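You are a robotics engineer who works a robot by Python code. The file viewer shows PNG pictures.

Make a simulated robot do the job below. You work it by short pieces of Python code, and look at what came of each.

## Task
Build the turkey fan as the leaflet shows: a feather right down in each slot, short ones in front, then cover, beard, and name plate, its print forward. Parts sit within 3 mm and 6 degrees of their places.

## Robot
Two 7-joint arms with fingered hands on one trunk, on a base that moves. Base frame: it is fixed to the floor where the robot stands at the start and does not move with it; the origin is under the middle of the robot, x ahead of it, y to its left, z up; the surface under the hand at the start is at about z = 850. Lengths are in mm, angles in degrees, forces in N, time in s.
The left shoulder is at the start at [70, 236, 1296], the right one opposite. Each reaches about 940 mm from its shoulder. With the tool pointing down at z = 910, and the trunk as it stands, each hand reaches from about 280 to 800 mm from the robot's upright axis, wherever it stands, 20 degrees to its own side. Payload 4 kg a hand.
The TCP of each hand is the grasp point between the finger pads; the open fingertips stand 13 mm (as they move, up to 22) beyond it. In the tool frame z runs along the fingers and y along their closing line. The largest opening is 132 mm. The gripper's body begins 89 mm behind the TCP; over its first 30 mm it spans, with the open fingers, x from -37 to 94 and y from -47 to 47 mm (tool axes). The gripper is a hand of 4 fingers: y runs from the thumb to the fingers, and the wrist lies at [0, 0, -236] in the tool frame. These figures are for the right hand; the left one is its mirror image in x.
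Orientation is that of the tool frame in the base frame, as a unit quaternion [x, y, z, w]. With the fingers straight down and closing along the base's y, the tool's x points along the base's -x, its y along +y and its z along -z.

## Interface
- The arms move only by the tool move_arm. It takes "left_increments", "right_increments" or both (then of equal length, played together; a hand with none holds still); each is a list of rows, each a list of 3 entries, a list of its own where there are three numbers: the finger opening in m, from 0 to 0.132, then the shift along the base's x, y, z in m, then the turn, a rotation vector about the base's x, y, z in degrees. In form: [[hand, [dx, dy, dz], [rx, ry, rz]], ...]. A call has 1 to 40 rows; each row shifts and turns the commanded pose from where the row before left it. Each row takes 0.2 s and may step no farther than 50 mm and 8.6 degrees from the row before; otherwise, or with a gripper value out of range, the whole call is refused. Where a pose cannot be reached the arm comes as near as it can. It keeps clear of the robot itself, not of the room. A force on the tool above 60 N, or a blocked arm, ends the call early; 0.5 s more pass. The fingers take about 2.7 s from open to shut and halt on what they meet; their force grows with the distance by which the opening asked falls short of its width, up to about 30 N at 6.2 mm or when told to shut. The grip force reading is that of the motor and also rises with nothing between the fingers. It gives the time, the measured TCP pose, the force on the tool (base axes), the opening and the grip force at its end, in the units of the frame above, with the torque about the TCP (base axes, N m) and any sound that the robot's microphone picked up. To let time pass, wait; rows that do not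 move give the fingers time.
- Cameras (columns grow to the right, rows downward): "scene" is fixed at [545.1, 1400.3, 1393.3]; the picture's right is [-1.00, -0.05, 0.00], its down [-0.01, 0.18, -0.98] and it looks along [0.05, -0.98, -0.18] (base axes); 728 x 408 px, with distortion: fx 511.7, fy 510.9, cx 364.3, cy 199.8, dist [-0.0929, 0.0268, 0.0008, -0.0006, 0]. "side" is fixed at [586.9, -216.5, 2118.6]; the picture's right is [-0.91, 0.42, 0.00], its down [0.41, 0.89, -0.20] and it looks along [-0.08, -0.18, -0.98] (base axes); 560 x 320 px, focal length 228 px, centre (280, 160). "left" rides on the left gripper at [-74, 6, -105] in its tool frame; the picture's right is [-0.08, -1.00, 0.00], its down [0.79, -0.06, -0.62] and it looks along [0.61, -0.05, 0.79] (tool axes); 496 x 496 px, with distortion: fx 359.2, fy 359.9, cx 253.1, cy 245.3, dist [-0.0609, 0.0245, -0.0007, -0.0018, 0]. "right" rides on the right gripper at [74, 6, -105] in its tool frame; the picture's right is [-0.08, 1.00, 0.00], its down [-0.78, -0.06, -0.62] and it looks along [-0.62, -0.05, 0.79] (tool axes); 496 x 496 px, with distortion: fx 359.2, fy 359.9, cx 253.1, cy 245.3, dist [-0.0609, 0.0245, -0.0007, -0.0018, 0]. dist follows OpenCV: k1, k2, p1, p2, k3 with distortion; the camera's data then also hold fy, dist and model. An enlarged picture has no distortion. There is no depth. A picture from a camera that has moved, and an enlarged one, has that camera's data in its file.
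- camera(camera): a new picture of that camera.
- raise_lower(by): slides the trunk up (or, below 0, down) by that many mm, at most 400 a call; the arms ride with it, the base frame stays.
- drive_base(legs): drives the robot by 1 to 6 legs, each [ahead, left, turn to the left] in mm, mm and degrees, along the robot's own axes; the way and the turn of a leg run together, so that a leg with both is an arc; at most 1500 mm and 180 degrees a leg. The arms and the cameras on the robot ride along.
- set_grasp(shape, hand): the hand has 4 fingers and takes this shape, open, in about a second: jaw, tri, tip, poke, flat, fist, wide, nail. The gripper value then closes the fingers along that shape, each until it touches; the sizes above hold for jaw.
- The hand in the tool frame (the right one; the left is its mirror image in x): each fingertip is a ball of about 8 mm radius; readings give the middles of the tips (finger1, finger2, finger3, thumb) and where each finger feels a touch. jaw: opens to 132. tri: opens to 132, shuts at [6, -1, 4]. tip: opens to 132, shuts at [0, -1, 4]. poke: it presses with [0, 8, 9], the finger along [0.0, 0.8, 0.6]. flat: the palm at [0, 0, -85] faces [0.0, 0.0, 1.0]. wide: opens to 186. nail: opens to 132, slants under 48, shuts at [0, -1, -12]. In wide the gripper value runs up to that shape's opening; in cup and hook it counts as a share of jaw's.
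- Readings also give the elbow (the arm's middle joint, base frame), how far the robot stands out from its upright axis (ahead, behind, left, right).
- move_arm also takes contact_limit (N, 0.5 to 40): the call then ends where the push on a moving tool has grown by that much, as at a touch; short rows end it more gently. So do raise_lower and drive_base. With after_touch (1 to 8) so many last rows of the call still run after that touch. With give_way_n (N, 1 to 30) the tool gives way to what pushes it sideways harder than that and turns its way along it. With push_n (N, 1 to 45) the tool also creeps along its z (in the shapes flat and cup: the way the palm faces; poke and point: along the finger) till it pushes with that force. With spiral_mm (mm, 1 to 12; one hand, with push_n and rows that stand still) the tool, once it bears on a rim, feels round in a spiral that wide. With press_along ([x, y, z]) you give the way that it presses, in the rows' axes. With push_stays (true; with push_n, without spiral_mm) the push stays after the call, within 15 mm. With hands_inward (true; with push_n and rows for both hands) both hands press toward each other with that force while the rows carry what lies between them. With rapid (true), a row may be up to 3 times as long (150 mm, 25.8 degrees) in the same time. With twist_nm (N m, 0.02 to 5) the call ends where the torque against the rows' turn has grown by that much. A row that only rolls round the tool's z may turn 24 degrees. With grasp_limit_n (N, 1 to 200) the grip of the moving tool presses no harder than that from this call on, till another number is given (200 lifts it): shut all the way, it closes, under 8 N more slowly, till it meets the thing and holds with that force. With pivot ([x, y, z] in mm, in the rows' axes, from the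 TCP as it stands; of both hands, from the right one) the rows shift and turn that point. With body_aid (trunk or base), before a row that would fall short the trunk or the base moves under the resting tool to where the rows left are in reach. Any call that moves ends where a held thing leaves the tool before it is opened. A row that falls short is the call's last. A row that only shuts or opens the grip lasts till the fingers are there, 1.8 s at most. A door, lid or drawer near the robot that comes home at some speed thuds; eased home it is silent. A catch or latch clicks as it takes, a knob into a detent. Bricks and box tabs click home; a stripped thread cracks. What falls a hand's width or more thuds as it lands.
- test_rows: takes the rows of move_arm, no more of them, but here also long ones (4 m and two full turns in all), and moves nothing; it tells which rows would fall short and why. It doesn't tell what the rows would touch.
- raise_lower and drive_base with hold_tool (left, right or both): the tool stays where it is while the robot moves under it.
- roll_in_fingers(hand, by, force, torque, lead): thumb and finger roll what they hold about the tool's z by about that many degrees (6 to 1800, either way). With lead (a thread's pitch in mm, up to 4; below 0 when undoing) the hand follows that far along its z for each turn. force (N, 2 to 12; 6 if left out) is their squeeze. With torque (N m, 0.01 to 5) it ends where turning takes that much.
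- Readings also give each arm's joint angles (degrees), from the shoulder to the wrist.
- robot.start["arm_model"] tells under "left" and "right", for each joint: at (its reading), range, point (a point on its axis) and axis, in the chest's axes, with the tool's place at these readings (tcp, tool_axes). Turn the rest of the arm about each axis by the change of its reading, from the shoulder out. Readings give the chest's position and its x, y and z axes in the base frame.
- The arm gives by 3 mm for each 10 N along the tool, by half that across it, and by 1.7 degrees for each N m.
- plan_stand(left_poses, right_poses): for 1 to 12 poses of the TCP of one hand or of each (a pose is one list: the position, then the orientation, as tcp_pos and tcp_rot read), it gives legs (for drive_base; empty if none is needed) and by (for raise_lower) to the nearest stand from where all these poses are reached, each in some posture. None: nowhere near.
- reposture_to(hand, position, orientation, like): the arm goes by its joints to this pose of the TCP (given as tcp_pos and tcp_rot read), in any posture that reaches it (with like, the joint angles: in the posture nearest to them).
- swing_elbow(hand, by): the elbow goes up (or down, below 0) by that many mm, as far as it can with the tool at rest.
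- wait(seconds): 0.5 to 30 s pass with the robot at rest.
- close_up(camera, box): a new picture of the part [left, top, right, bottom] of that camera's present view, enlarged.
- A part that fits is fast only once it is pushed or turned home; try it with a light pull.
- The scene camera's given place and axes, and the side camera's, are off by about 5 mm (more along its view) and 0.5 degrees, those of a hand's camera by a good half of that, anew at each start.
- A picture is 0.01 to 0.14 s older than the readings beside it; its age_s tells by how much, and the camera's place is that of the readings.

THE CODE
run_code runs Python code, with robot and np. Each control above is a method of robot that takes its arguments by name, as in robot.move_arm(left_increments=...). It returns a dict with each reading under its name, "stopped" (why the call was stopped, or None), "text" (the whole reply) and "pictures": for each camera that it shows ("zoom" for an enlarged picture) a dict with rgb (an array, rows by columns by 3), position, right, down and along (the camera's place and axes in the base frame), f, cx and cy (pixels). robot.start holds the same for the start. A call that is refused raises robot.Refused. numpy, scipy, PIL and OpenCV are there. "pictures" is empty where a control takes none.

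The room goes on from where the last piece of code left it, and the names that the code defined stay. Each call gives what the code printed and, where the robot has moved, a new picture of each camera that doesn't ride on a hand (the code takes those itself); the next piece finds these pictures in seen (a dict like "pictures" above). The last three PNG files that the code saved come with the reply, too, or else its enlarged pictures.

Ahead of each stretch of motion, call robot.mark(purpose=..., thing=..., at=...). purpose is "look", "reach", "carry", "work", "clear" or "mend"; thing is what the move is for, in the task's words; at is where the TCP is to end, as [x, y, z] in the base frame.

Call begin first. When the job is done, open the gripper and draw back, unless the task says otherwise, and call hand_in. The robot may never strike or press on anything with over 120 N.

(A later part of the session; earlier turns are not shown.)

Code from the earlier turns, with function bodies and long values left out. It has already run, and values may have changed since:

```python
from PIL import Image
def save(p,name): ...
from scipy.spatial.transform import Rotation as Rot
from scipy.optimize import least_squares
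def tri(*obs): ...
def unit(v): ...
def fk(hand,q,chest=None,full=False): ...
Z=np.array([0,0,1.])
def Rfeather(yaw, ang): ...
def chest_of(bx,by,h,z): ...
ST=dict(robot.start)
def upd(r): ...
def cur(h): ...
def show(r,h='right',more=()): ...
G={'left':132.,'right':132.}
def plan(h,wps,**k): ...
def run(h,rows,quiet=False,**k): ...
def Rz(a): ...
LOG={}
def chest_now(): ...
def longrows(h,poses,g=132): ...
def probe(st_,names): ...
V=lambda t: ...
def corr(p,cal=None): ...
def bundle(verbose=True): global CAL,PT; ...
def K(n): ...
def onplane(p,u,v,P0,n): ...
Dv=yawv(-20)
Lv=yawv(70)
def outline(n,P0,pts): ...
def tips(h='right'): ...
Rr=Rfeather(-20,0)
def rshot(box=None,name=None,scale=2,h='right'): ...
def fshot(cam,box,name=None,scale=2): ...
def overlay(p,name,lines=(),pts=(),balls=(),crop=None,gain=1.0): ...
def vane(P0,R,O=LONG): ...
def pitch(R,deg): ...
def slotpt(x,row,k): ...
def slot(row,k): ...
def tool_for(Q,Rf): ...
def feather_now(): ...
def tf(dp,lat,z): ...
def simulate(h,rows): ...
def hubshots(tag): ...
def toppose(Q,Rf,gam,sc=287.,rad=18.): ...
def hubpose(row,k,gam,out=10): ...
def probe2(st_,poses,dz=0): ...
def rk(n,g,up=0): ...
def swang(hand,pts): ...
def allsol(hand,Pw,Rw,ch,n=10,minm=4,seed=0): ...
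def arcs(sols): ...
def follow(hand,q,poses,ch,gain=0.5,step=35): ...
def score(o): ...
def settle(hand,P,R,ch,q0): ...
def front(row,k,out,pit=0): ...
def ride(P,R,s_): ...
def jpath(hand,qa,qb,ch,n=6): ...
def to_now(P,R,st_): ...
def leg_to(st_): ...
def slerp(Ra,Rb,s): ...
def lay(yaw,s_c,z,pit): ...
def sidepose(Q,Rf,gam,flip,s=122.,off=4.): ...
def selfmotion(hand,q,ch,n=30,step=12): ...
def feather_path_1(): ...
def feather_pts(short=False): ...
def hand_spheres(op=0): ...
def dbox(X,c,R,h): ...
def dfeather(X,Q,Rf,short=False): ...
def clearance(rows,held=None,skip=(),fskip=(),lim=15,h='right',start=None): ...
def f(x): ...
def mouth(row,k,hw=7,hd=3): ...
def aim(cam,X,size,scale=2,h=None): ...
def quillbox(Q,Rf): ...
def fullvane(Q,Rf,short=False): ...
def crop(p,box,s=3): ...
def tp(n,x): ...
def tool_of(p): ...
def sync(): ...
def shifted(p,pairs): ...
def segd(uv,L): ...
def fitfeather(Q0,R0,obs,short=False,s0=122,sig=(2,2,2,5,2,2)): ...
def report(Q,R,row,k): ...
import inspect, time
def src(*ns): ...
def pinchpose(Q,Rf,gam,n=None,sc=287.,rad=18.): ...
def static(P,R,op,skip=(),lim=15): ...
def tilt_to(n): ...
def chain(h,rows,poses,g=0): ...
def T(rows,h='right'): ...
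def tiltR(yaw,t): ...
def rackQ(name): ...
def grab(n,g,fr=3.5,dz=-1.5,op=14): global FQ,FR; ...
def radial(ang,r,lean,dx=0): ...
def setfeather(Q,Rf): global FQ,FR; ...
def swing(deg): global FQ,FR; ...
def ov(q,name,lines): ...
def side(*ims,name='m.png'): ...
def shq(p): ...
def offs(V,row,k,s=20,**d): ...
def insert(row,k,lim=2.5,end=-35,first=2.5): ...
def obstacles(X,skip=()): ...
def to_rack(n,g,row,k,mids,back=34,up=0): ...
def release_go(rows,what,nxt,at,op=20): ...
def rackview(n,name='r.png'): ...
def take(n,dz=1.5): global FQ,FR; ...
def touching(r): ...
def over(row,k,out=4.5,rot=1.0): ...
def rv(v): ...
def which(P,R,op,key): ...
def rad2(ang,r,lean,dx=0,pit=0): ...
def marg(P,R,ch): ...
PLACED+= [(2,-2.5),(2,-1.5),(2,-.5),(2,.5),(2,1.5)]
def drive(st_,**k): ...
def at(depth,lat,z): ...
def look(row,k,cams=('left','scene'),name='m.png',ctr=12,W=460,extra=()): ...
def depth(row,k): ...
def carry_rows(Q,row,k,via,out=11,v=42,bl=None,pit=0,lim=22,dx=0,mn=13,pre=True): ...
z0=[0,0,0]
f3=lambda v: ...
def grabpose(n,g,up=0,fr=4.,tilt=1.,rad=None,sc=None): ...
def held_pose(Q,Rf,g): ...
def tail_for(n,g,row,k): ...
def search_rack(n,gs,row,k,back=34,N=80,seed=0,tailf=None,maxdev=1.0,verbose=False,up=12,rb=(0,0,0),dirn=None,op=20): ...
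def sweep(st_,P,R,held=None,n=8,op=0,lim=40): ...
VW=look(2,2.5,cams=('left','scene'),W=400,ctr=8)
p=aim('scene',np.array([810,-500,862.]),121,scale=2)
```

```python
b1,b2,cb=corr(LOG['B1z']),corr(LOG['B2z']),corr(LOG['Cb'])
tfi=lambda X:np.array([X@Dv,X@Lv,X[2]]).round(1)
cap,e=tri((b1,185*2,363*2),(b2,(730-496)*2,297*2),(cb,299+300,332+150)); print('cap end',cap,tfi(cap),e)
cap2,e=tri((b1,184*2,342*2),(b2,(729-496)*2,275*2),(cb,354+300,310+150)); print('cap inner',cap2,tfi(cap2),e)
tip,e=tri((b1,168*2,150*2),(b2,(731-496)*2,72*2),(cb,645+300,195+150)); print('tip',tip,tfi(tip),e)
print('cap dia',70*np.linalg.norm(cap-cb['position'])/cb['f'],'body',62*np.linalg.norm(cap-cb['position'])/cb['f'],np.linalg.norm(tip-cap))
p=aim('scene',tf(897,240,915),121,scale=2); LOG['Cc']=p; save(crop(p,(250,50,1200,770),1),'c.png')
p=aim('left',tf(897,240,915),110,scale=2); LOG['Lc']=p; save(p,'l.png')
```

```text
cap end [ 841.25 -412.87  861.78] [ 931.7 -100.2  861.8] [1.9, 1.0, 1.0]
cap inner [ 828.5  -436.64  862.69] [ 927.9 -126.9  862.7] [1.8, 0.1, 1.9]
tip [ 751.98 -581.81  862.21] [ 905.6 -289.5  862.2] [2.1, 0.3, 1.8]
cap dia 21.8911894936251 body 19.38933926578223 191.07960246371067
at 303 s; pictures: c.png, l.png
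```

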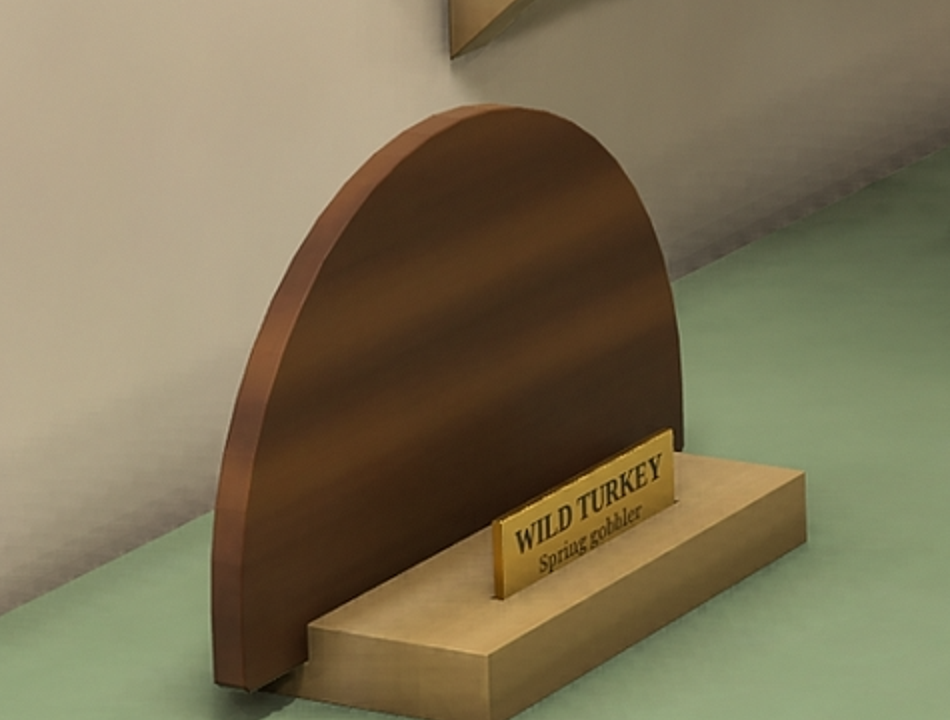

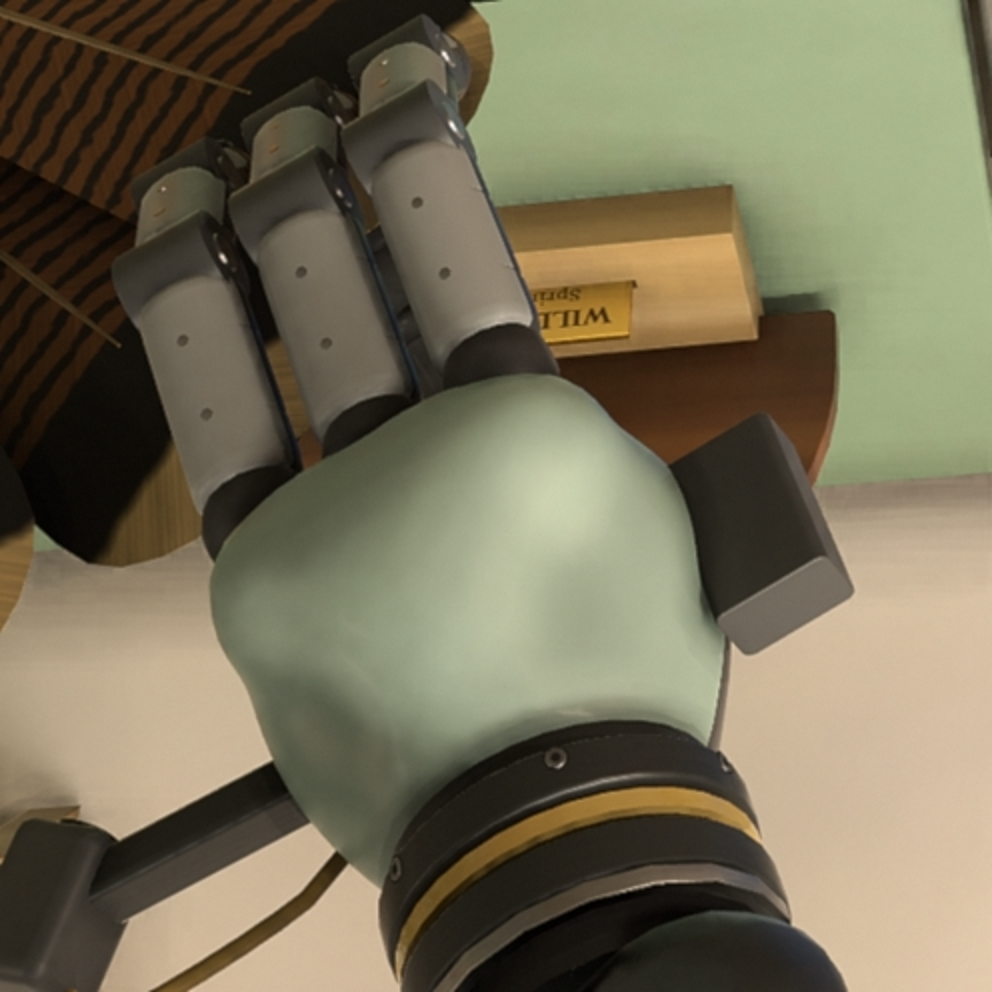

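```python
cc,lc=shq(LOG['Cc']),shq(LOG['Lc']); o_=np.array([250,50])
def t2(a,b): X,e=tri((cc,*(np.array(a)+o_)),(lc,*b)); return X,e
for nm,a,b in [('cover bl',(245,692),(833,311)),('holder top fl',(488,655),(731,233)),('holder groove l',(309,623),(757,338)),('plate tl',(503,521),(629,335)),('plate foot l',(504,597),(632,282))]:
    X,e=t2(a,b); print(nm,X,tfi(X),e)
Xb,_=t2((245,692),(833,311)); d0=Xb@Dv
pts=[(245,692),(243,600),(250,500),(275,385),(312,280),(360,195),(410,145),(460,117),(505,110),(550,118),(600,157),(640,220),(667,300),(679,375),(681,450)]
C_=np.array([tfi(onplane(cc,*(np.array(p_)+o_),Xb,Dv)) for p_ in pts]); print(C_[:,1:].T)
f_=lambda x:np.hypot(C_[1:-1,1]-x[0],C_[1:-1,2]-x[1])-x[2]; o=least_squares(f_,[240,880,100]); print(o.x,o.fun.round(1))
print('thick',tfi(onplane(cc,*(np.array((214,600))+o_),Xb,Lv)),tfi(onplane(cc,*(np.array((243,600))+o_),Xb,Lv)))
Xp,_=t2((503,521),(629,335)); print('plate',[tfi(onplane(cc,*(np.array(p_)+o_),Xp,Dv)) for p_ in [(503,521),(673,430),(674,501),(504,597)]],tfi(onplane(cc,*(np.array((493,519))+o_),Xp,Lv)))
for n in ('L1','L5'): save(LOG[n],n+'.png')
```

```text
cover bl [962.17  18.96 860.6 ] [897.7 346.9 860.6] [0.4, 0.4]
holder top fl [903.36  14.14 869.57] [844.  322.3 869.6] [0.3, 0.3]
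holder groove l [952.08  -3.24 870.22] [895.8 322.6 870.2] [0.5, 0.5]
plate tl [908.54 -24.42 890.45] [862.1 287.8 890.5] [0.0, 0.0]
plate foot l [908.76 -24.36 870.33] [862.3 287.9 870.3] [0.4, 0.4]
[[347.3 346.5 342.  330.1 313.5 292.4 270.6 248.5 228.5 208.2 185.4 167.2 155.2 150.4 150.5]
 [861.1 884.3 908.3 933.9 955.8 971.8 979.  980.7 977.5 970.3 953.8 931.6 906.  883.4 862.1]]
[249.31 883.11  96.89] [ 0.3 -0.8 -1.5  0.1  1.7  1.3  0.7 -0.2 -0.5 -1.6 -1.5 -0.   2. ]
thick [905.9 346.9 883.3] [897.3 346.9 884.5]
plate [array([862.1, 287.8, 890.5]), array([862.1, 209.5, 890.4]), array([862.1, 210. , 871.1]), array([862.1, 288.6, 870.9])] [865.1 287.8 890.6]
at 303 s; pictures: L1.png, L5.png
```

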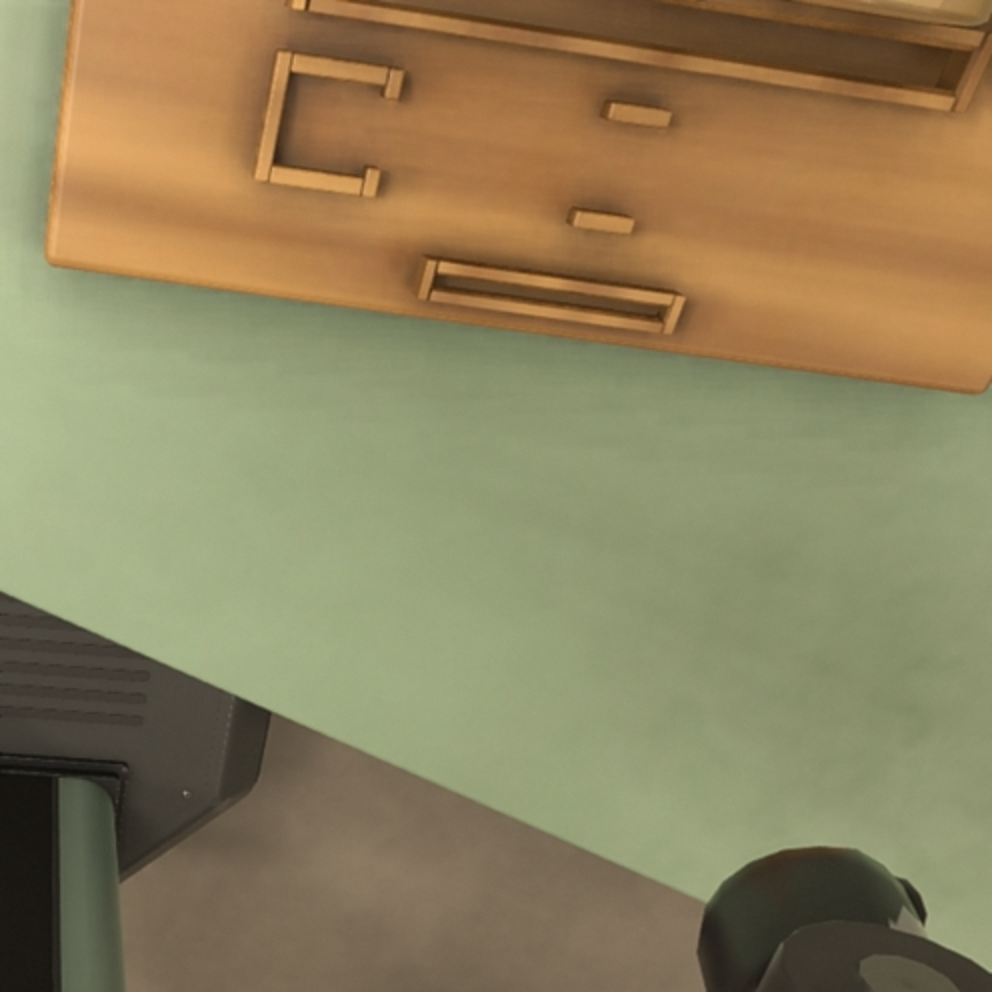

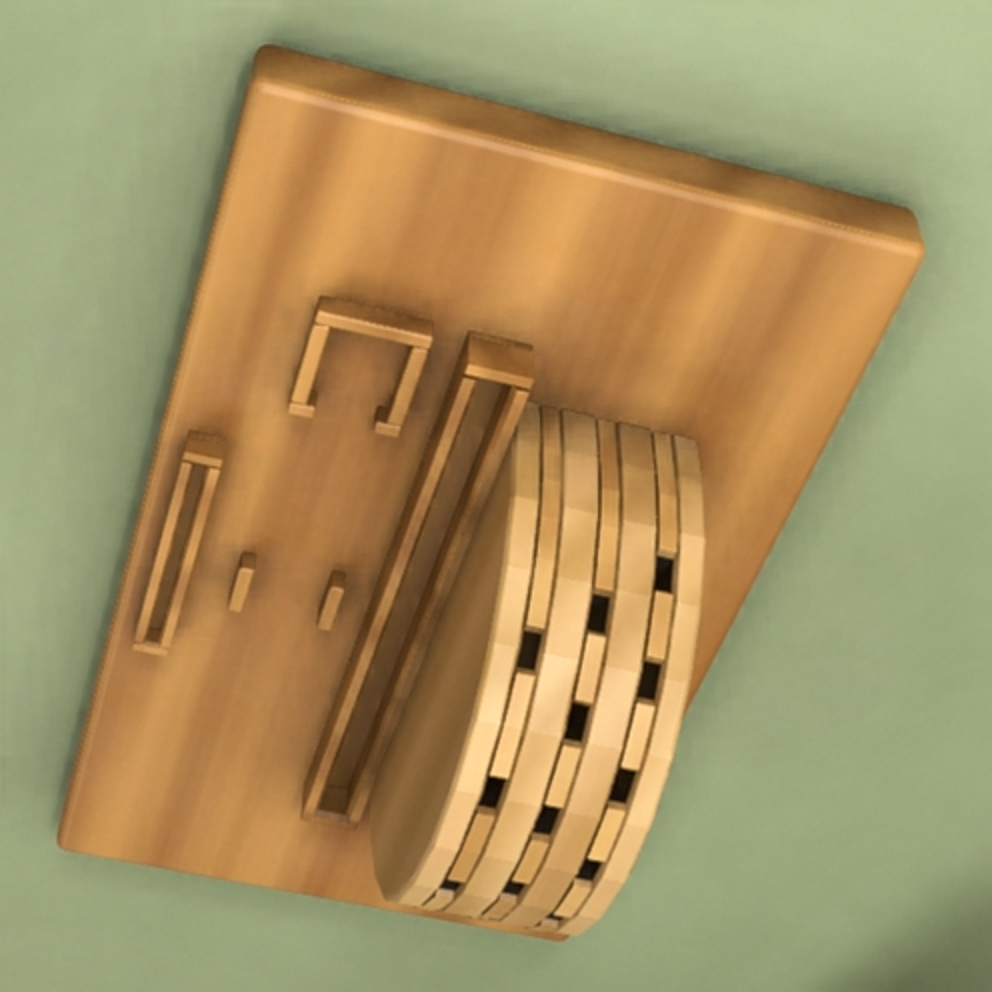

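```python
def qpose(Q,Rf,pit=30,roll=0,s=36.,c=(0,-1,4)):
    t=np.radians(pit); n=Rf[:,2]; xf=Rf[:,0]; zt=np.cos(t)*n-np.sin(t)*xf; xt=np.cos(t)*xf+np.sin(t)*n
    R=rv(-n*roll)@np.stack([xt,np.cross(zt,xt),zt],1); return Q+xf*s-R@np.array(c,float),R
seeds2=[np.array(s,float) for s in ([30,20,0,70,0,0,0],[30,30,-40,80,-20,10,-90],[30,20,0,70,0,0,90],[60,50,-70,90,-30,20,60])]
def marg2(P,R,ch,h='right',sd=None):
    o=[settle(h,P,R,ch,s) for s in (sd or seeds2)]; return max(o,key=lambda x:x[0])
poses=[qpose(rackQ('As0'),Rr),qpose(rackQ('Bs1'),Rr)]+[qpose(*front(3,k,-10)) for k in (1.5,.5,-1.5)]
t0=time.time()
for z in (1456,1330):
  for h in (-10,10,30):
    for dep,lat in ((-20,-150),(-20,-30),(60,-150),(60,-30)):
        b=tf(dep,lat,0); ch=chest_of(b[0],b[1],h,z); o=[marg2(*p_,ch) for p_ in poses]; print(z,h,dep,lat,[round(x[0]) for x in o],o[1][1].round(0),o[2][1].round(0))
print(time.time()-t0)
```

```text
1456 -10 -20 -150 [32, 39, -9, 7, 23] [  9.  28.  10.  55. -17.  -5. 111.] [  43.  -23. -111.   31.   37.  -72.  123.]
1456 -10 -20 -30 [40, 8, 2, 21, 20] [ 28.  42. -24.  20. -13.  22. 133.] [  61.   -7. -116.   67.  -51.  -87. -146.]
1456 -10 60 -150 [30, 38, -9, 7, 19] [ -8.  27.  15.  72. -16.  -7. 115.] [ 23. -23. -88.  26.  77. -43.  77.]
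1456 -10 60 -30 [37, 38, 5, 25, 22] [ -0.  38.  17.  50. -26.   7. 115.] [  52.   -3. -108.   76.  -53. -103. -150.]
1456 10 -20 -150 [27, 42, 8, 30, 19] [-17.  30.  35.  63. -17.  -1. 121.] [  56.   -1. -100.   57.  -56.  -93. -146.]
1456 10 -20 -30 [35, 21, 11, 24, 20] [-12.  49.  15.  33. -11.  23. 138.] [  51.   21.  -97.   85.  -52. -104. -149.]
1456 10 60 -150 [20, 34, 7, 17, 23] [-29.  23.  39.  77. -16.  -1. 122.] [  47.   -1.  -92.   66.  -52. -108. -152.]
1456 10 60 -30 [25, 39, -9, 15, 18] [-27.  35.  43.  52. -25.  15. 121.] [  71.  -23. -147.   79.  -84.  -38.  -54.]
1456 30 -20 -150 [16, 33, -9, 20, 14] [-29.  22.  68.  57. -28.   5. 113.] [  72.   -4. -144.   67.  -84.  -41.  -70.]
1456 30 -20 -30 [23, -9, -3, 23, 17] [-23.  49.  24.   3.  -3.  46. 150.] [-11.  -7. -13.  97.  67. -11.  40.]
1456 30 60 -150 [8, 22, -9, 8, 17] [-40.  12.  62.  70. -22.   9. 122.] [  73.  -16. -147.   72.  -84.  -27.  -58.]
1456 30 60 -30 [13, 23, -9, 10, 9] [-41.  31.  62.  35. -27.  30. 121.] [  77.  -18. -147.  100.  -84.  -18.  -33.]
1330 -10 -20 -150 [34, 42, -9, 14, 22] [  2.  30.  19.  80. -27. -24. 120.] [ 37. -23. -82.  46.  82. -54.  57.]
1330 -10 -20 -30 [41, 48, 11, 30, 16] [  8.  41.  21.  60. -34. -10. 120.] [  56.    4.  -86.   87.  -64. -104. -161.]
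1330 -10 60 -150 [28, 40, -9, 12, 19] [-13.  29.  26.  95. -27. -24. 125.] [ 11. -23. -60.  64.  83. -16.  32.]
1330 -10 60 -30 [36, 47, -9, 17, 14] [-11.  39.  32.  77. -35. -10. 125.] [  92.  -23. -141.   89.  -84.  -35.  -64.]
1330 10 -20 -150 [24, 40, -9, 17, 15] [-23.  28.  49.  86. -30. -18. 127.] [  89.  -22. -140.   71.  -84.  -34.  -84.]
1330 10 -20 -30 [30, 42, -9, 20, 12] [-24.  40.  55.  64. -36.  -3. 125.] [  98.  -19. -147.  100.  -84.  -30.  -59.]
1330 10 60 -150 [11, 30, -9, -9, 16] [-32.  19.  55.  98. -32. -16. 127.] [  5. -23. -41.  83.  82.  -7.  23.]
1330 10 60 -30 [18, 37, -9, -9, 11] [-26.  27.  70.  76. -47.  -8. 118.] [  98.  -23. -147.  106.  -84.  -18.  -46.]
1330 30 -20 -150 [5, 28, -9, -9, 11] [-35.  18.  78.  82. -38. -10. 125.] [  97.  -10. -147.   96.  -84.  -20.  -60.]
1330 30 -20 -30 [16, 27, -9, 3, 12] [-39.  32.  88.  50. -47.   3. 114.] [ 100.  -10. -147.  120.  -84.  -21.  -36.]
1330 30 60 -150 [-9, 15, -9, -9, 8] [-38.   6.  83.  92. -42.  -8. 124.] [ -1. -23. -24. 102.  81.  -2.  17.]
1330 30 60 -30 [3, 24, -9, -9, -7] [-42.  20.  92.  64. -50.   4. 116.] [  98.  -23. -147.  124.  -84.   -9.  -26.]
44.13856554031372
at 303 s; pictures: none, as the robot has not moved
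```

```python
t0=time.time()
sd=[np.array(s,float) for s in ([20,10,-20,70,10,-30,150],[30,30,-60,80,-10,-50,165],[40,0,-60,70,30,-60,130],[0,20,20,70,-20,-10,120])]
for z in (1456,1330,1220):
  for h in (-30,-15,0):
    for dep,lat in ((-80,-30),(-80,80),(-80,190),(20,80),(20,190)):
        b=tf(dep,lat,0); ch=chest_of(b[0],b[1],h,z); o=[marg2(*p_,ch,sd=sd) for p_ in (poses[2],poses[0],poses[1])]; print(z,h,dep,lat,[round(x[0]) for x in o],o[0][1].round(0))
print(time.time()-t0)
```

```text
1456 -30 -80 -30 [-9, 27, -9] [  45.  -23. -115.   32.   25.  -58.  130.]
1456 -30 -80 80 [2, -9, -9] [  47.   -5. -110.   57.   42.  -58.  111.]
1456 -30 -80 190 [21, -9, -9] [  46.   11. -105.   71.   46.  -52.  103.]
1456 -30 20 80 [3, 35, -9] [  45.   -4. -123.   70.   71.  -68.   93.]
1456 -30 20 190 [21, -9, -9] [ 10.  11. -67.  88.  54. -28.  56.]
1456 -15 -80 -30 [1, 45, -9] [  50.   -7. -112.   53.   38.  -71.  123.]
1456 -15 -80 80 [20, 16, -9] [  52.   10. -117.   71.   53.  -71.  113.]
1456 -15 -80 190 [29, -9, -9] [ 18.  20. -63.  83.  55. -36.  70.]
1456 -15 20 80 [6, 44, -9] [  67.    4. -141.   90.   33.  -95.  153.]
1456 -15 20 190 [25, -9, -9] [ -4.  15. -50.  98.  57. -23.  50.]
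1456 0 -80 -30 [21, 41, -9] [  55.   10. -118.   69.   45.  -85.  128.]
1456 0 -80 80 [19, 28, -9] [ 10.  11. -49.  82.  65. -31.  57.]
1456 0 -80 190 [25, -9, -9] [  2.  26. -45.  94.  59. -33.  64.]
1456 0 20 80 [7, 43, -9] [-10.  -1. -37.  95.  62. -14.  40.]
1456 0 20 190 [25, 0, -9] [-18.  14. -32. 106.  57. -19.  48.]
1330 -30 -80 -30 [-8, 43, -9] [  60.  -15. -107.   64.   24.  -76.  122.]
1330 -30 -80 80 [12, 38, -9] [  63.    2. -110.   82.   34.  -76.  116.]
1330 -30 -80 190 [30, -9, -9] [  62.   18. -109.   94.   42.  -69.  106.]
1330 -30 20 80 [11, 45, -9] [  74.   -0. -126.  100.   27.  -94.  139.]
1330 -30 20 190 [15, 36, -9] [  6.   6. -58. 109.  59. -37.  31.]
1330 -15 -80 -30 [12, 42, 24] [  65.    2. -110.   79.   28.  -87.  127.]
1330 -15 -80 80 [28, 48, -9] [  71.   17. -119.   96.   35.  -87.  128.]
1330 -15 -80 190 [22, 11, -9] [ 18.  21. -56. 104.  62. -48.  48.]
1330 -15 20 80 [12, 47, 25] [  77.   13. -128.  111.   19. -103.  152.]
1330 -15 20 190 [15, 42, -9] [ -9.   6. -40. 120.  58. -31.  23.]
1330 0 -80 -30 [18, 42, 37] [  69.   19. -113.   94.   27.  -97.  136.]
1330 0 -80 80 [19, 48, -9] [  78.   33. -127.  109.   26.  -96.  146.]
1330 0 -80 190 [24, 22, -9] [ -3.  18. -29. 116.  60. -40.  36.]
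1330 0 20 80 [4, 36, 31] [  79.   28. -131.  120.   15. -111.  163.]
1330 0 20 190 [14, 37, -9] [-21.   5. -26. 129.  57. -27.  23.]
1220 -30 -80 -30 [-2, 41, 21] [ 67. -12. -96.  78.  13. -85. 122.]
1220 -30 -80 80 [18, 43, -9] [ 69.   6. -97.  95.  17. -84. 119.]
1220 -30 -80 190 [36, 16, -9] [ 68.  23. -96. 107.  20. -78. 114.]
1220 -30 20 80 [16, 36, 28] [  76.    6. -109.  112.   17.  -99.  131.]
1220 -30 20 190 [20, 37, -9] [  85.   22. -119.  124.   24.  -93.  132.]
1220 -15 -80 -30 [18, 40, 43] [ 70.   6. -97.  92.  14. -95. 126.]
1220 -15 -80 80 [22, 38, -2] [  73.   24. -101.  108.   17.  -93.  127.]
1220 -15 -80 190 [25, 36, -9] [  78.   40. -111.  119.   34.  -86.  117.]
1220 -15 20 80 [7, 34, 39] [  77.   21. -109.  122.   12. -108.  141.]
1220 -15 20 190 [10, 37, -9] [  86.   39. -120.  134.    7. -101.  151.]
1220 0 -80 -30 [12, 34, 40] [  70.   25.  -96.  105.   11. -103.  134.]
1220 0 -80 80 [15, 36, 13] [  74.   43. -103.  121.   11. -100.  138.]
1220 0 -80 190 [13, 38, -9] [  88.   60. -120.  131.    8.  -91.  147.]
1220 0 20 80 [-9, 32, 37] [  76.   38. -110.  133.    6. -115.  150.]
1220 0 20 190 [0, 31, -9] [  81.   59. -116.  144.  -10. -107.  165.]
34.39245390892029
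at 303 s; pictures: none, as the robot has not moved
```

```python
def to_now(P,R,st_):
    bx,by,h=ST['robot x, y, heading']; Rm=Rz(h-st_[2]); return Rm@(np.array(P)-[st_[0],st_[1],0])+[bx,by,ST['chest position'][2]-st_[3]],Rm@R
def mkst(dep,lat,h,z): b=tf(dep,lat,0); return (float(b[0]),float(b[1]),float(h),float(z))
P0,R0=sync(); dirn=unit(Z+slot(2,2.5)[1][:,0]*1.2); print([static(P0+dirn*s,R0,16,lim=14) for s in (0,15,30,50)])
def rob(x,y,z,yaw,pit,roll=0):
    bx,by,h=ST['robot x, y, heading']; return Rz(h)@np.array([x,y,0.])+[bx,by,z],qpose(np.zeros(3),Rfeather(h+yaw,roll),pit)[1]
def back_(pose,d,up=0): return pose[0]-pose[1][:,2]*d+Z*up,pose[1]
def cyc(n,k,pit=30):
    a=qpose(rackQ(n),Rr,pit); b=qpose(*front(3,k,8),pit); c=qpose(*front(3,k,-26),pit)
    return [back_(a,60),a,(a[0]+Z*40,a[1]),(b[0]+[-70,0,15],b[1]),b,c]
for st_ in [mkst(-80,-30,0,1330),mkst(-80,30,-8,1330),mkst(-60,60,-5,1300),mkst(-100,0,0,1260),mkst(-50,30,0,1400)]:
    pre=[(P0+dirn*55,R0),(P0+dirn*55+[-120,0,20],R0),rob(470,-120,1150,-10,55),rob(480,-350,1130,-18,35)]
    print(st_,T(longrows('right',pre+[to_now(*x,st_) for x in cyc('As0',1.5)],g=20)))
print(pre[2][0],pre[3][0])
```

```text
[{(1, 2): 8.6, (2, 2.5): 5.8}, {(1, 2): 9.9, (2, 2.5): 5.8}, {(1, 2): 12.7, (2, 2.5): 6.8}, {}]
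(-85.43601396264275, -0.8291671575237523, 0.0, 1330.0) 10 rows: right SHORT: row 4, 5, 8, 9, 10 (row 4: joint 3 at its end ; short by 19.0 mm and 2.0 degrees; alt posture; )
(-64.91480536310262, 55.55239008963075, -8.0, 1330.0) 10 rows: right SHORT: row 4, 5, 6, 7, 8, 9, 10 (row 4: joint 3 at its end ; short by 19.0 mm and 2.0 degrees; alt posture; )
(-35.86034864761437, 76.90276584669462, -5.0, 1300.0) 10 rows: right SHORT: row 4, 5, 8, 9, 10 (row 4: joint 3 at its end ; short by 19.0 mm and 2.0 degrees; alt posture; )
(-93.96926207859084, 34.20201433256687, 0.0, 1260.0) 10 rows: right SHORT: row 4, 5, 8, 9, 10 (row 4: joint 3 at its end ; short by 19.0 mm and 2.0 degrees; alt posture; )
(-36.72402673952536, 45.29178578986068, 0.0, 1400.0) 10 rows: right SHORT: row 4, 5, 8, 9, 10 (row 4: joint 3 at its end ; short by 19.0 mm and 2.0 degrees; alt posture; )
[ 523.77  143.68 1150.  ] [ 701.38   -2.79 1130.  ]
at 303 s; pictures: scene, side
```

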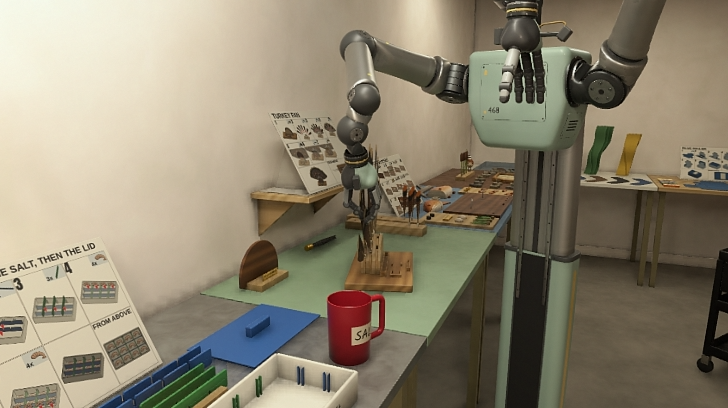

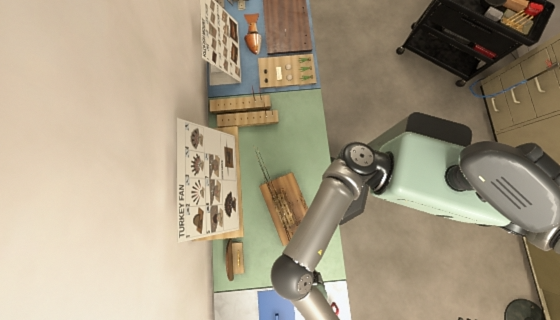

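```python
ch=chest_now(); q0=np.array(ST['right_joint angles'])
for nm,ps in [('A',[rob(470,-120,1150,-10,55),rob(480,-350,1130,-18,35)]),
              ('B',[rob(450,-150,1100,60,70),rob(480,-330,1080,0,35,-45),rob(500,-400,1080,-18,30)]),
              ('C',[rob(450,-150,1100,60,70),rob(520,-330,1100,10,25,-80),rob(520,-400,1080,-18,30,-30),rob(520,-420,1080,-18,30)])]:
    o=follow('right',q0,[(P0+dirn*55,R0),(P0+dirn*55+[-120,0,20],R0)]+ps,ch)
    print(nm)
    for x in o: print('   ',x[0].round(0),round(x[1],1),round(x[2]),round(x[3]),x[4].round(0))
    for st_ in [mkst(-80,-30,0,1330),mkst(-60,60,-5,1300),mkst(-60,190,-15,1330)]:
        print('  ',T(longrows('right',[(P0+dirn*55,R0),(P0+dirn*55+[-120,0,20],R0)]+ps+[to_now(*x,st_) for x in cyc('As0',1.5)],g=20))[:150])
print(Rz(-48)@R0)
```

```text
A
    [ 114.   16. -133.   86.  -72.   39.   22.] 0.0 11 57 [ 608.  -42. 1575.]
    [ 118.   13. -125.  102.  -67.   38.   44.] 0.0 13 52 [ 589.  -33. 1602.]
    [ 123.    7. -133.  135.  -63.  -28.  -49.] 0.0 9 21 [ 556.  -16. 1627.]
    [ 125.   27. -147.  144.  -57.  -74.  -53.] 344.1 0 45 [ 628. -119. 1617.]
   10 rows: right SHORT: row 4, 5, 8, 9, 10 (row 4: joint 3 at its end ; short by 19.0 mm and 2.0 degrees; alt posture; )
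   10 rows: right SHORT: row 4, 5, 8, 9, 10 (row 4: joint 3 at its end ; short by 19.0 mm and 2.0 degrees; alt posture; )
   10 rows: right SHORT: row 4, 5, 6, 7, 8, 9, 10 (row 4: joint 3 at its end ; short by 19.0 mm and 2.0 degrees; alt posture; )
B
    [ 114.   16. -133.   86.  -72.   39.   22.] 0.0 11 57 [ 608.  -42. 1575.]
    [ 118.   13. -125.  102.  -67.   38.   44.] 0.0 13 52 [ 589.  -33. 1602.]
    [ 86.  56. -98. 126. -62. -11. 172.] 79.2 0 55 [ 686. -245. 1437.]
    [  46.   89. -104.  120.   29.   -3.  172.] 165.7 0 115 [ 610. -445. 1425.]
    [  42.   78. -100.  127.   50.  -56.  155.] 0.0 1 126 [ 629. -405. 1377.]
   11 rows: right SHORT: row 3, 4, 9, 10 (row 3: joint 5, 7 at its end ; short by 3.0 mm and 9.0 degrees; alt posture; )
   11 rows: right SHORT: row 3, 4 (row 3: joint 5, 7 at its end ; short by 3.0 mm and 9.0 degrees; alt posture; )
   11 rows: right SHORT: row 3, 4 (row 3: joint 5, 7 at its end ; short by 3.0 mm and 9.0 degrees; alt posture; )
C
    [ 114.   16. -133.   86.  -72.   39.   22.] 0.0 11 57 [ 608.  -42. 1575.]
    [ 118.   13. -125.  102.  -67.   38.   44.] 0.0 13 52 [ 589.  -33. 1602.]
    [ 86.  56. -98. 126. -62. -11. 172.] 79.2 0 55 [ 686. -245. 1437.]
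    [ -5.  75. -47. 102.  34.  23. 172.] 331.6 0 115 [ 591. -442. 1344.]
    [-34.  61.  -3. 122.  13. -28. 172.] 72.3 0 116 [ 516. -484. 1299.]
    [-25.  53.  -9. 124.  20. -49. 140.] 0.1 7 108 [ 501. -460. 1253.]
   12 rows: right SHORT: row 3, 4, 5, 10, 11 (row 3: joint 5, 7 at its end ; short by 3.0 mm and 9.0 degrees; alt posture; )
   12 rows: right SHORT: row 3, 4, 5, 10 (row 3: joint 5, 7 at its end ; short by 3.0 mm and 9.0 degrees; alt posture; )
   12 rows: right SHORT: row 3, 4, 5 (row 3: joint 5, 7 at its end ; short by 3.0 mm and 9.0 degrees; alt posture; )
[[-0.74 -0.6  -0.31]
 [-0.59  0.8  -0.12]
 [ 0.32  0.09 -0.94]]
at 303 s; pictures: scene, side
```

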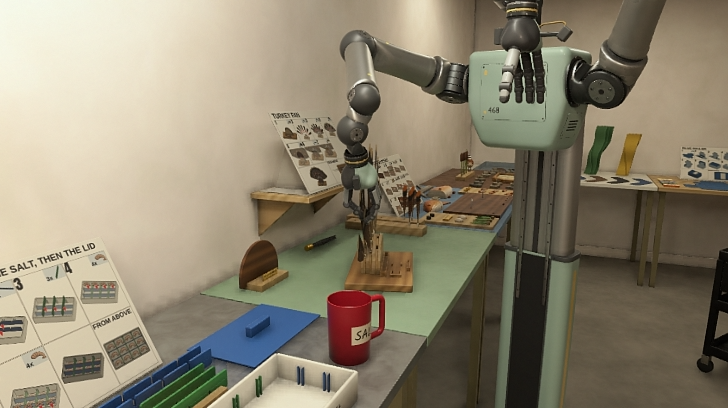

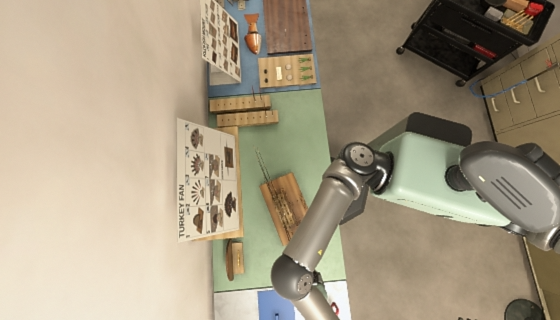

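```python
Pa=P0+dirn*55; Pb=Pa+[-125,-10,25]
qb=follow('right',q0,[(Pa,R0),(Pb,R0)],ch)[-1][0]
def from_now(P,R,st_):
    bx,by,h=ST['robot x, y, heading']; Rm=Rz(st_[2]-h); return Rm@(np.array(P)-[bx,by,0])+[st_[0],st_[1],st_[3]-ST['chest position'][2]],Rm@R
for st_ in [mkst(-60,60,-5,1300),mkst(-70,40,-3,1300),mkst(-40,80,-8,1290),mkst(-60,130,-10,1280)]:
    chs=chest_of(*st_); tgt=back_(qpose(rackQ('As0'),Rr,30),70)
    m,qt=settle('right',*tgt,chs,np.array([10,35,-10,80,-10,-20,125.]))
    path=[fk('right',qb+(qt-qb)*s,chs) for s in np.linspace(0,1,7)[1:]]
    if st_[2]==-5: print(qb.round(0),qt.round(0),[p_[0].round(0) for p_ in path])
    print(st_,T(longrows('right',[(Pa,R0),(Pb,R0)]+[to_now(*x,st_) for x in path+cyc('As0',1.5)[1:]],g=20))[:170])
    print('     reach',[round(marg2(*p_,chs)[0]) for p_ in poses],sweep(st_,Pb,R0,op=16,lim=60)[0])
```

```text
[ 119.   15. -125.  105.  -67.   38.   46.] [-28.  38.  48.  93. -40. -12. 137.] [array([ 346.,  117., 1030.]), array([ 395.,  198., 1112.]), array([ 520.,  122., 1148.]), array([ 611.,  -96., 1075.]), array([ 557., -388.,  958.]), array([ 360., -667.,  931.])]
(-35.86034864761437, 76.90276584669462, -5.0, 1300.0) 13 rows: right SHORT: row 8, 9, 10 (row 8: joint 7 at its end ; short by 208.0 mm and 23.0 degrees; alt posture; )
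     reach [44, 15, -4, 25, 19] {}
(-52.097677721986834, 61.529114864233144, -3.0, 1300.0) 13 rows: right SHORT: row 9, 10 (row 9: joint 3, 7 at its end ; short by 44.0 mm and 0.0 degrees; alt posture; )
     reach [44, 22, -6, 27, 19] {}
(-10.226093365382834, 88.85621539589941, -8.0, 1290.0) 13 rows: right SHORT: row 9, 10 (row 9: joint 3, 7 at its end ; short by 43.0 mm and 0.0 degrees; alt posture; )
     reach [43, 16, -5, 22, 19] {}
(-11.918938614817556, 142.6812493017082, -10.0, 1280.0) 13 rows: every row is in reach
     reach [42, -9, 5, 21, 21] {}
at 303 s; pictures: scene, side
```

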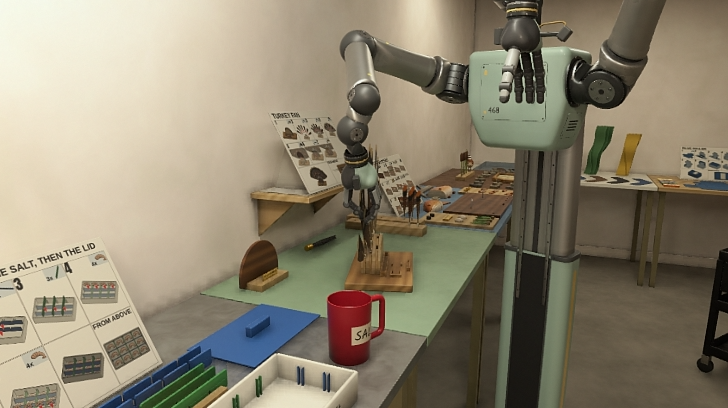

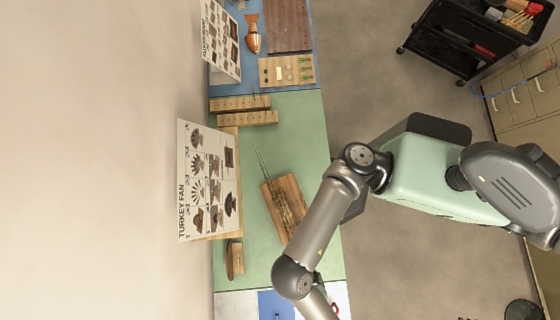

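```python
ST3=mkst(-60,135,-10,1285); t0=time.time(); rng=np.random.default_rng(3)
Pd,Rd=from_now(Pb,R0,ST3); tgt=back_(qpose(rackQ('As0'),Rr,30),70,10); print(Pd,Rd.round(2),tgt[0])
def ori(yaw,pit,roll): return rv(np.zeros(3))@Rz(yaw)@qpose(np.zeros(3),Rfeather(0,0),pit)[1]@rv([0,0,roll])
ang=lambda A,B:np.degrees(Rot.from_matrix(A@B.T).magnitude())
C=[]
for i in range(4000):
    R1=ori(rng.uniform(0,110),rng.uniform(25,75),rng.uniform(60,220)); R2=ori(rng.uniform(-30,50),rng.uniform(15,60),rng.uniform(0,110))
    C.append((ang(Rd,R1)+ang(R1,R2)+ang(R2,tgt[1]),R1,R2,rng.uniform(.15,.45),rng.uniform(.55,.85)))
C.sort(key=lambda x:x[0]); print(ang(Rd,tgt[1]),C[0][0],C[400][0]); OKS=[]
chs=chest_of(*ST3)
for c in C[:1500:12]:
    ps=[(Pd+(tgt[0]-Pd)*c[3],c[1]),(Pd+(tgt[0]-Pd)*c[4],c[2]),tgt]
    t=T(longrows('right',[(Pa,R0),(Pb,R0)]+[to_now(*x,ST3) for x in ps+cyc('As0',1.5)[1:]],g=20))
    if 'every' in t:
        o=follow('right',qb,ps,chs); OKS.append((c,ps)); print(round(c[0]),round(c[3],2),round(c[4],2),c[1][:,2].round(2),c[2][:,2].round(2),[(round(x[1]),round(x[2])) for x in o],o[-1][0].round(0))
    if len(OKS)>11 or time.time()-t0>150: break
print(time.time()-t0)
```

```text
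[ 386.82  -28.61 1006.86] [[-0.83 -0.45 -0.33]
 [-0.46  0.89 -0.06]
 [ 0.32  0.09 -0.94]] [ 359.67 -666.72  941.  ]
138.26863170516904 160.31906628035492 191.1069195523528
150.0362832546234
at 303 s; pictures: scene, side
```

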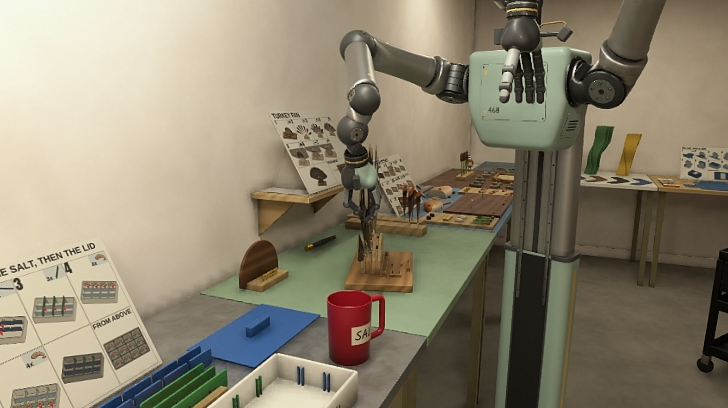

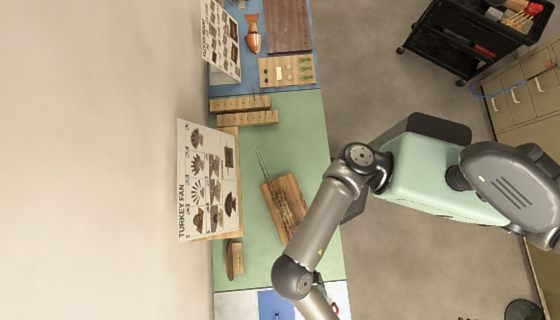

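```python
def toolR(zdir,xhint):
    z=unit(zdir); x=unit(np.array(xhint,float)-z*(np.array(xhint,float)@z)); return np.stack([x,np.cross(z,x),z],1)
for nm,P_,R_ in [('down',Pd,Rd),('left45',np.array([400,-150,1000.]),toolR([0.2,.6,-.75],[0,-1,0])),('fwdleft',np.array([430,-250,1000.]),toolR([.6,.4,-.65],[0,-1,0])),('fwd',np.array([430,-300,1000.]),toolR([.75,0,-.65],[0,-1,0.2])),
                 ('left45b',np.array([400,-250,960.]),toolR([0.3,.7,-.6],[0.3,-1,0]))]:
    o=follow('right',qb,[(P_,R_)],chs)[-1]; print(nm,o[0].round(0),round(o[1]),round(o[2]))
    for br in selfmotion('right',o[0],chs): print('    ',[(x[0],x[2],x[3],x[5][2]) for x in br[::3]],br[-1][1])
```

```text
down [ 119.   13. -126.  105.  -65.   38.   47.] 0 18
     [(-145, 15, 3, 1460.0), (-162, -1, 3, 1508.0)] [139.0, -8.0, -157.0, 110.0, -13.0, 48.0, 68.0]
     [(-133, 11, 5, 1416.0), (-113, -10, 5, 1336.0)] [99.0, 20.0, -99.0, 100.0, -94.0, 24.0, 39.0]
left45 [ 111.   75. -122.  120.  -44.   23.  -56.] 0 17
     [(-105, 24, 4, 1300.0), (-99, 25, 4, 1270.0), (-92, 23, 5, 1238.0), (-82, 11, 5, 1191.0), (-64, -7, 5, 1117.0)] [25.0, 49.0, -5.0, 114.0, -99.0, 4.0, -67.0]
     [(-109, 16, 3, 1324.0), (-121, -10, 3, 1376.0)] [136.0, 66.0, -157.0, 121.0, -26.0, 25.0, -51.0]
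fwdleft [ 109.   94. -123.  124.  -32.    5.  -82.] 0 9
     [(-99, 16, 3, 1267.0), (-94, -7, 3, 1242.0)] [152.0, 101.0, -160.0, 123.0, -43.0, 3.0, -85.0]
     [(-101, 20, 4, 1275.0), (-103, 20, 4, 1283.0), (-104, 20, 4, 1291.0), (-107, 20, 4, 1304.0), (-115, 20, 4, 1342.0), (-135, 20, 4, 1422.0), (-157, 9, 2, 1476.0), (180, -9, 2, 1480.0)] [-47.0, 156.0, -35.0, 122.0, 58.0, -1.0, -55.0]
fwd [ 110.   97. -127.  134.  -29.  -28.  -92.] 0 5
     [(-96, 10, 4, 1253.0), (-86, -7, 3, 1197.0)] [152.0, 113.0, -156.0, 133.0, -47.0, -30.0, -97.0]
     [(-99, 10, 4, 1269.0), (-103, 10, 4, 1285.0), (-105, 10, 4, 1299.0), (-109, 10, 4, 1319.0), (-119, 10, 4, 1363.0), (-140, 10, 4, 1443.0), (-164, 2, 2, 1491.0)] [-46.0, 159.0, -34.0, 133.0, 52.0, -31.0, -69.0]
left45b [  99.   83. -122.  103.  -36.   38. -101.] 0 14
     [(-112, 17, 3, 1286.0), (-119, -10, 3, 1312.0)] [128.0, 79.0, -157.0, 104.0, -24.0, 40.0, -96.0]
     [(-110, 34, 3, 1275.0), (-107, 41, 4, 1262.0), (-103, 37, 5, 1247.0), (-97, 29, 5, 1219.0), (-83, 11, 5, 1160.0), (-60, -10, 5, 1086.0)] [12.0, 52.0, 8.0, 94.0, -94.0, 12.0, -122.0]
at 303 s; pictures: none, as the robot has not moved
```

```python
t0=time.time()
for st_ in [mkst(-60,20,-5,1456),mkst(-40,20,-5,1300)]:
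    chs=chest_of(*st_); print(st_)
    for pit in (40,):
        for nm,p_ in [('As0',qpose(rackQ('As0'),Rr,pit)),('Bs1',qpose(rackQ('Bs1'),Rr,pit))]+[(k,qpose(*front(3,k,-10),pit)) for k in (1.5,.5,-.5,-1.5)]:
            print('  ',pit,nm,arcs(allsol('right',*p_,chs,n=14,minm=3)))
print(time.time()-t0)
```

```text
(-49.541154380641125, 39.315061015258294, -5.0, 1456.0)
   40 As0 122..-104 m52 [-2, 35, 26, 59, -31, -13, 115] | -130..-152 m16 [56, 67, -130, 60, 26, -8, -151]
   40 Bs1 
   40 1.5 -45..-84 m26 [51, 9, -111, 71, 56, -88, 109] | -88..-125 m22 [58, 6, -100, 70, -59, -88, -150] | -22..-30 m5 [26, -2, -69, 63, 78, -50, 58]
   40 0.5 -73..-77 m14 [47, 35, -86, 99, 7, -71, 157] | -90..-141 m30 [74, 28, -113, 97, -35, -67, -142] | 1..-66 m46 [29, 29, -68, 97, 34, -67, 117]
   40 -0.5 -112..-126 m20 [78, 47, -126, 102, 6, -38, -151] | -4..-61 m37 [2, 17, -9, 101, -22, -45, 134] | -94..-105 m14 [70, 50, -114, 102, 4, -38, -157]
   40 -1.5 148..140 m9 [76, -6, 134, 75, 75, -61, -74] | 5..-42 m26 [6, 8, 21, 80, -56, -22, 145] | -81..-131 m29 [61, 54, -117, 85, 24, -2, -140]
(-30.747301964922965, 32.474658148744915, -5.0, 1300.0)
   40 As0 -127..-179 m19 [-46, 110, -24, 91, 24, -13, -150] | -51..-51 m5 [165, 139, -141, 88, -46, -26, 139] | 127..-92 m35 [-14, 39, 40, 88, -48, -27, 137] | 166..148 m12 [100, 34, 135, 86, 57, -37, -111]
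   40 Bs1 154..-100 m49 [40, 26, 80, 52, -24, -63, 44] | -126..-139 m12 [82, 76, -135, 54, 9, 13, -156]
   40 1.5 -90..-63 m8 [61, 21, -94, 103, 4, -107, 140]
   40 0.5 -119..-151 m14 [108, 16, -128, 115, -69, -46, -89] | -45..-42 m16 [31, 29, -43, 118, -28, -89, 155] | -64..-47 m25 [37, 34, -62, 118, 21, -89, 123]
   40 -0.5 -134..-134 m6 [-60, 140, 27, 122, -7, -39, -119] | 0..-8 m10 [13, -1, 14, 118, -73, -70, 159] | -52..-123 m23 [59, 60, -72, 121, -36, -45, -147]
   40 -1.5 -55..-115 m31 [75, 71, -110, 112, 5, -10, -140]
3.417389154434204
at 303 s; pictures: none, as the robot has not moved
```

```python
G['right']=16; P0,R0=sync()
rows=plan('right',[(Pa,R0,16,24),(Pb,R0,24)],v=36,w=8,blend=[25]); print(clearance(rows,lim=14),T(rows))
robot.mark(purpose='clear',thing='long feather 13',at=[float(x) for x in Pb])
run('right',[[0.016,z0,z0]],quiet=True); run('right',rows)
robot.mark(purpose='reach',thing='short feather 1',at=[float(x) for x in qpose(rackQ('As0'),Rr,35)[0]])
r=upd(robot.set_grasp(shape='tip',hand='right')); show(r); print(tips()); G['right']=132
time.sleep(1); p=aim('scene',cur('right')[0]+Z*50,200,scale=1); q=aim('left',cur('right')[0]+Z*50,250,scale=1); LOG['tip_c'],LOG['tip_l']=p,q; side(p['rgb'],q['rgb'])
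```

```text
{('hand', (1, 2)): (8.9, 1), ('hand', (2, 2.5)): (5.8, 1)} 8 rows: every row is in reach
stop: None | t 306.5 | P [ 479.   117.3 1177.6] x [-0.055, -0.947, 0.316] z [-0.115, -0.308, -0.944] | F [-0.2, 0.1, 1.0] T [0.05, 0.01, -0.04] | w 22.3 g 0.0 | q [114.8, 16.8, -118.9, 105.0, -73.4, 34.6, 44.1]
   > right joints allow a turn about the tool's z of: [130.0, -230.0]
stop: None | t 307.4 | P [ 479.4  117.4 1177.5] x [-0.054, -0.946, 0.319] z [-0.117, -0.311, -0.943] | F [0.0, -0.3, -1.2] T [0.0, 0.02, -0.02] | w 131.9 g 0.0 | q [114.8, 16.8, -118.9, 104.9, -73.4, 34.7, 43.9]
[[ 23.  100.9 -11.1]
 [  0.8  72.6   6.3]
 [-23.2 101.8 -10.1]
 [  0.4 -71.1   4.8]]
at 307 s; pictures: scene, side, m.png
```

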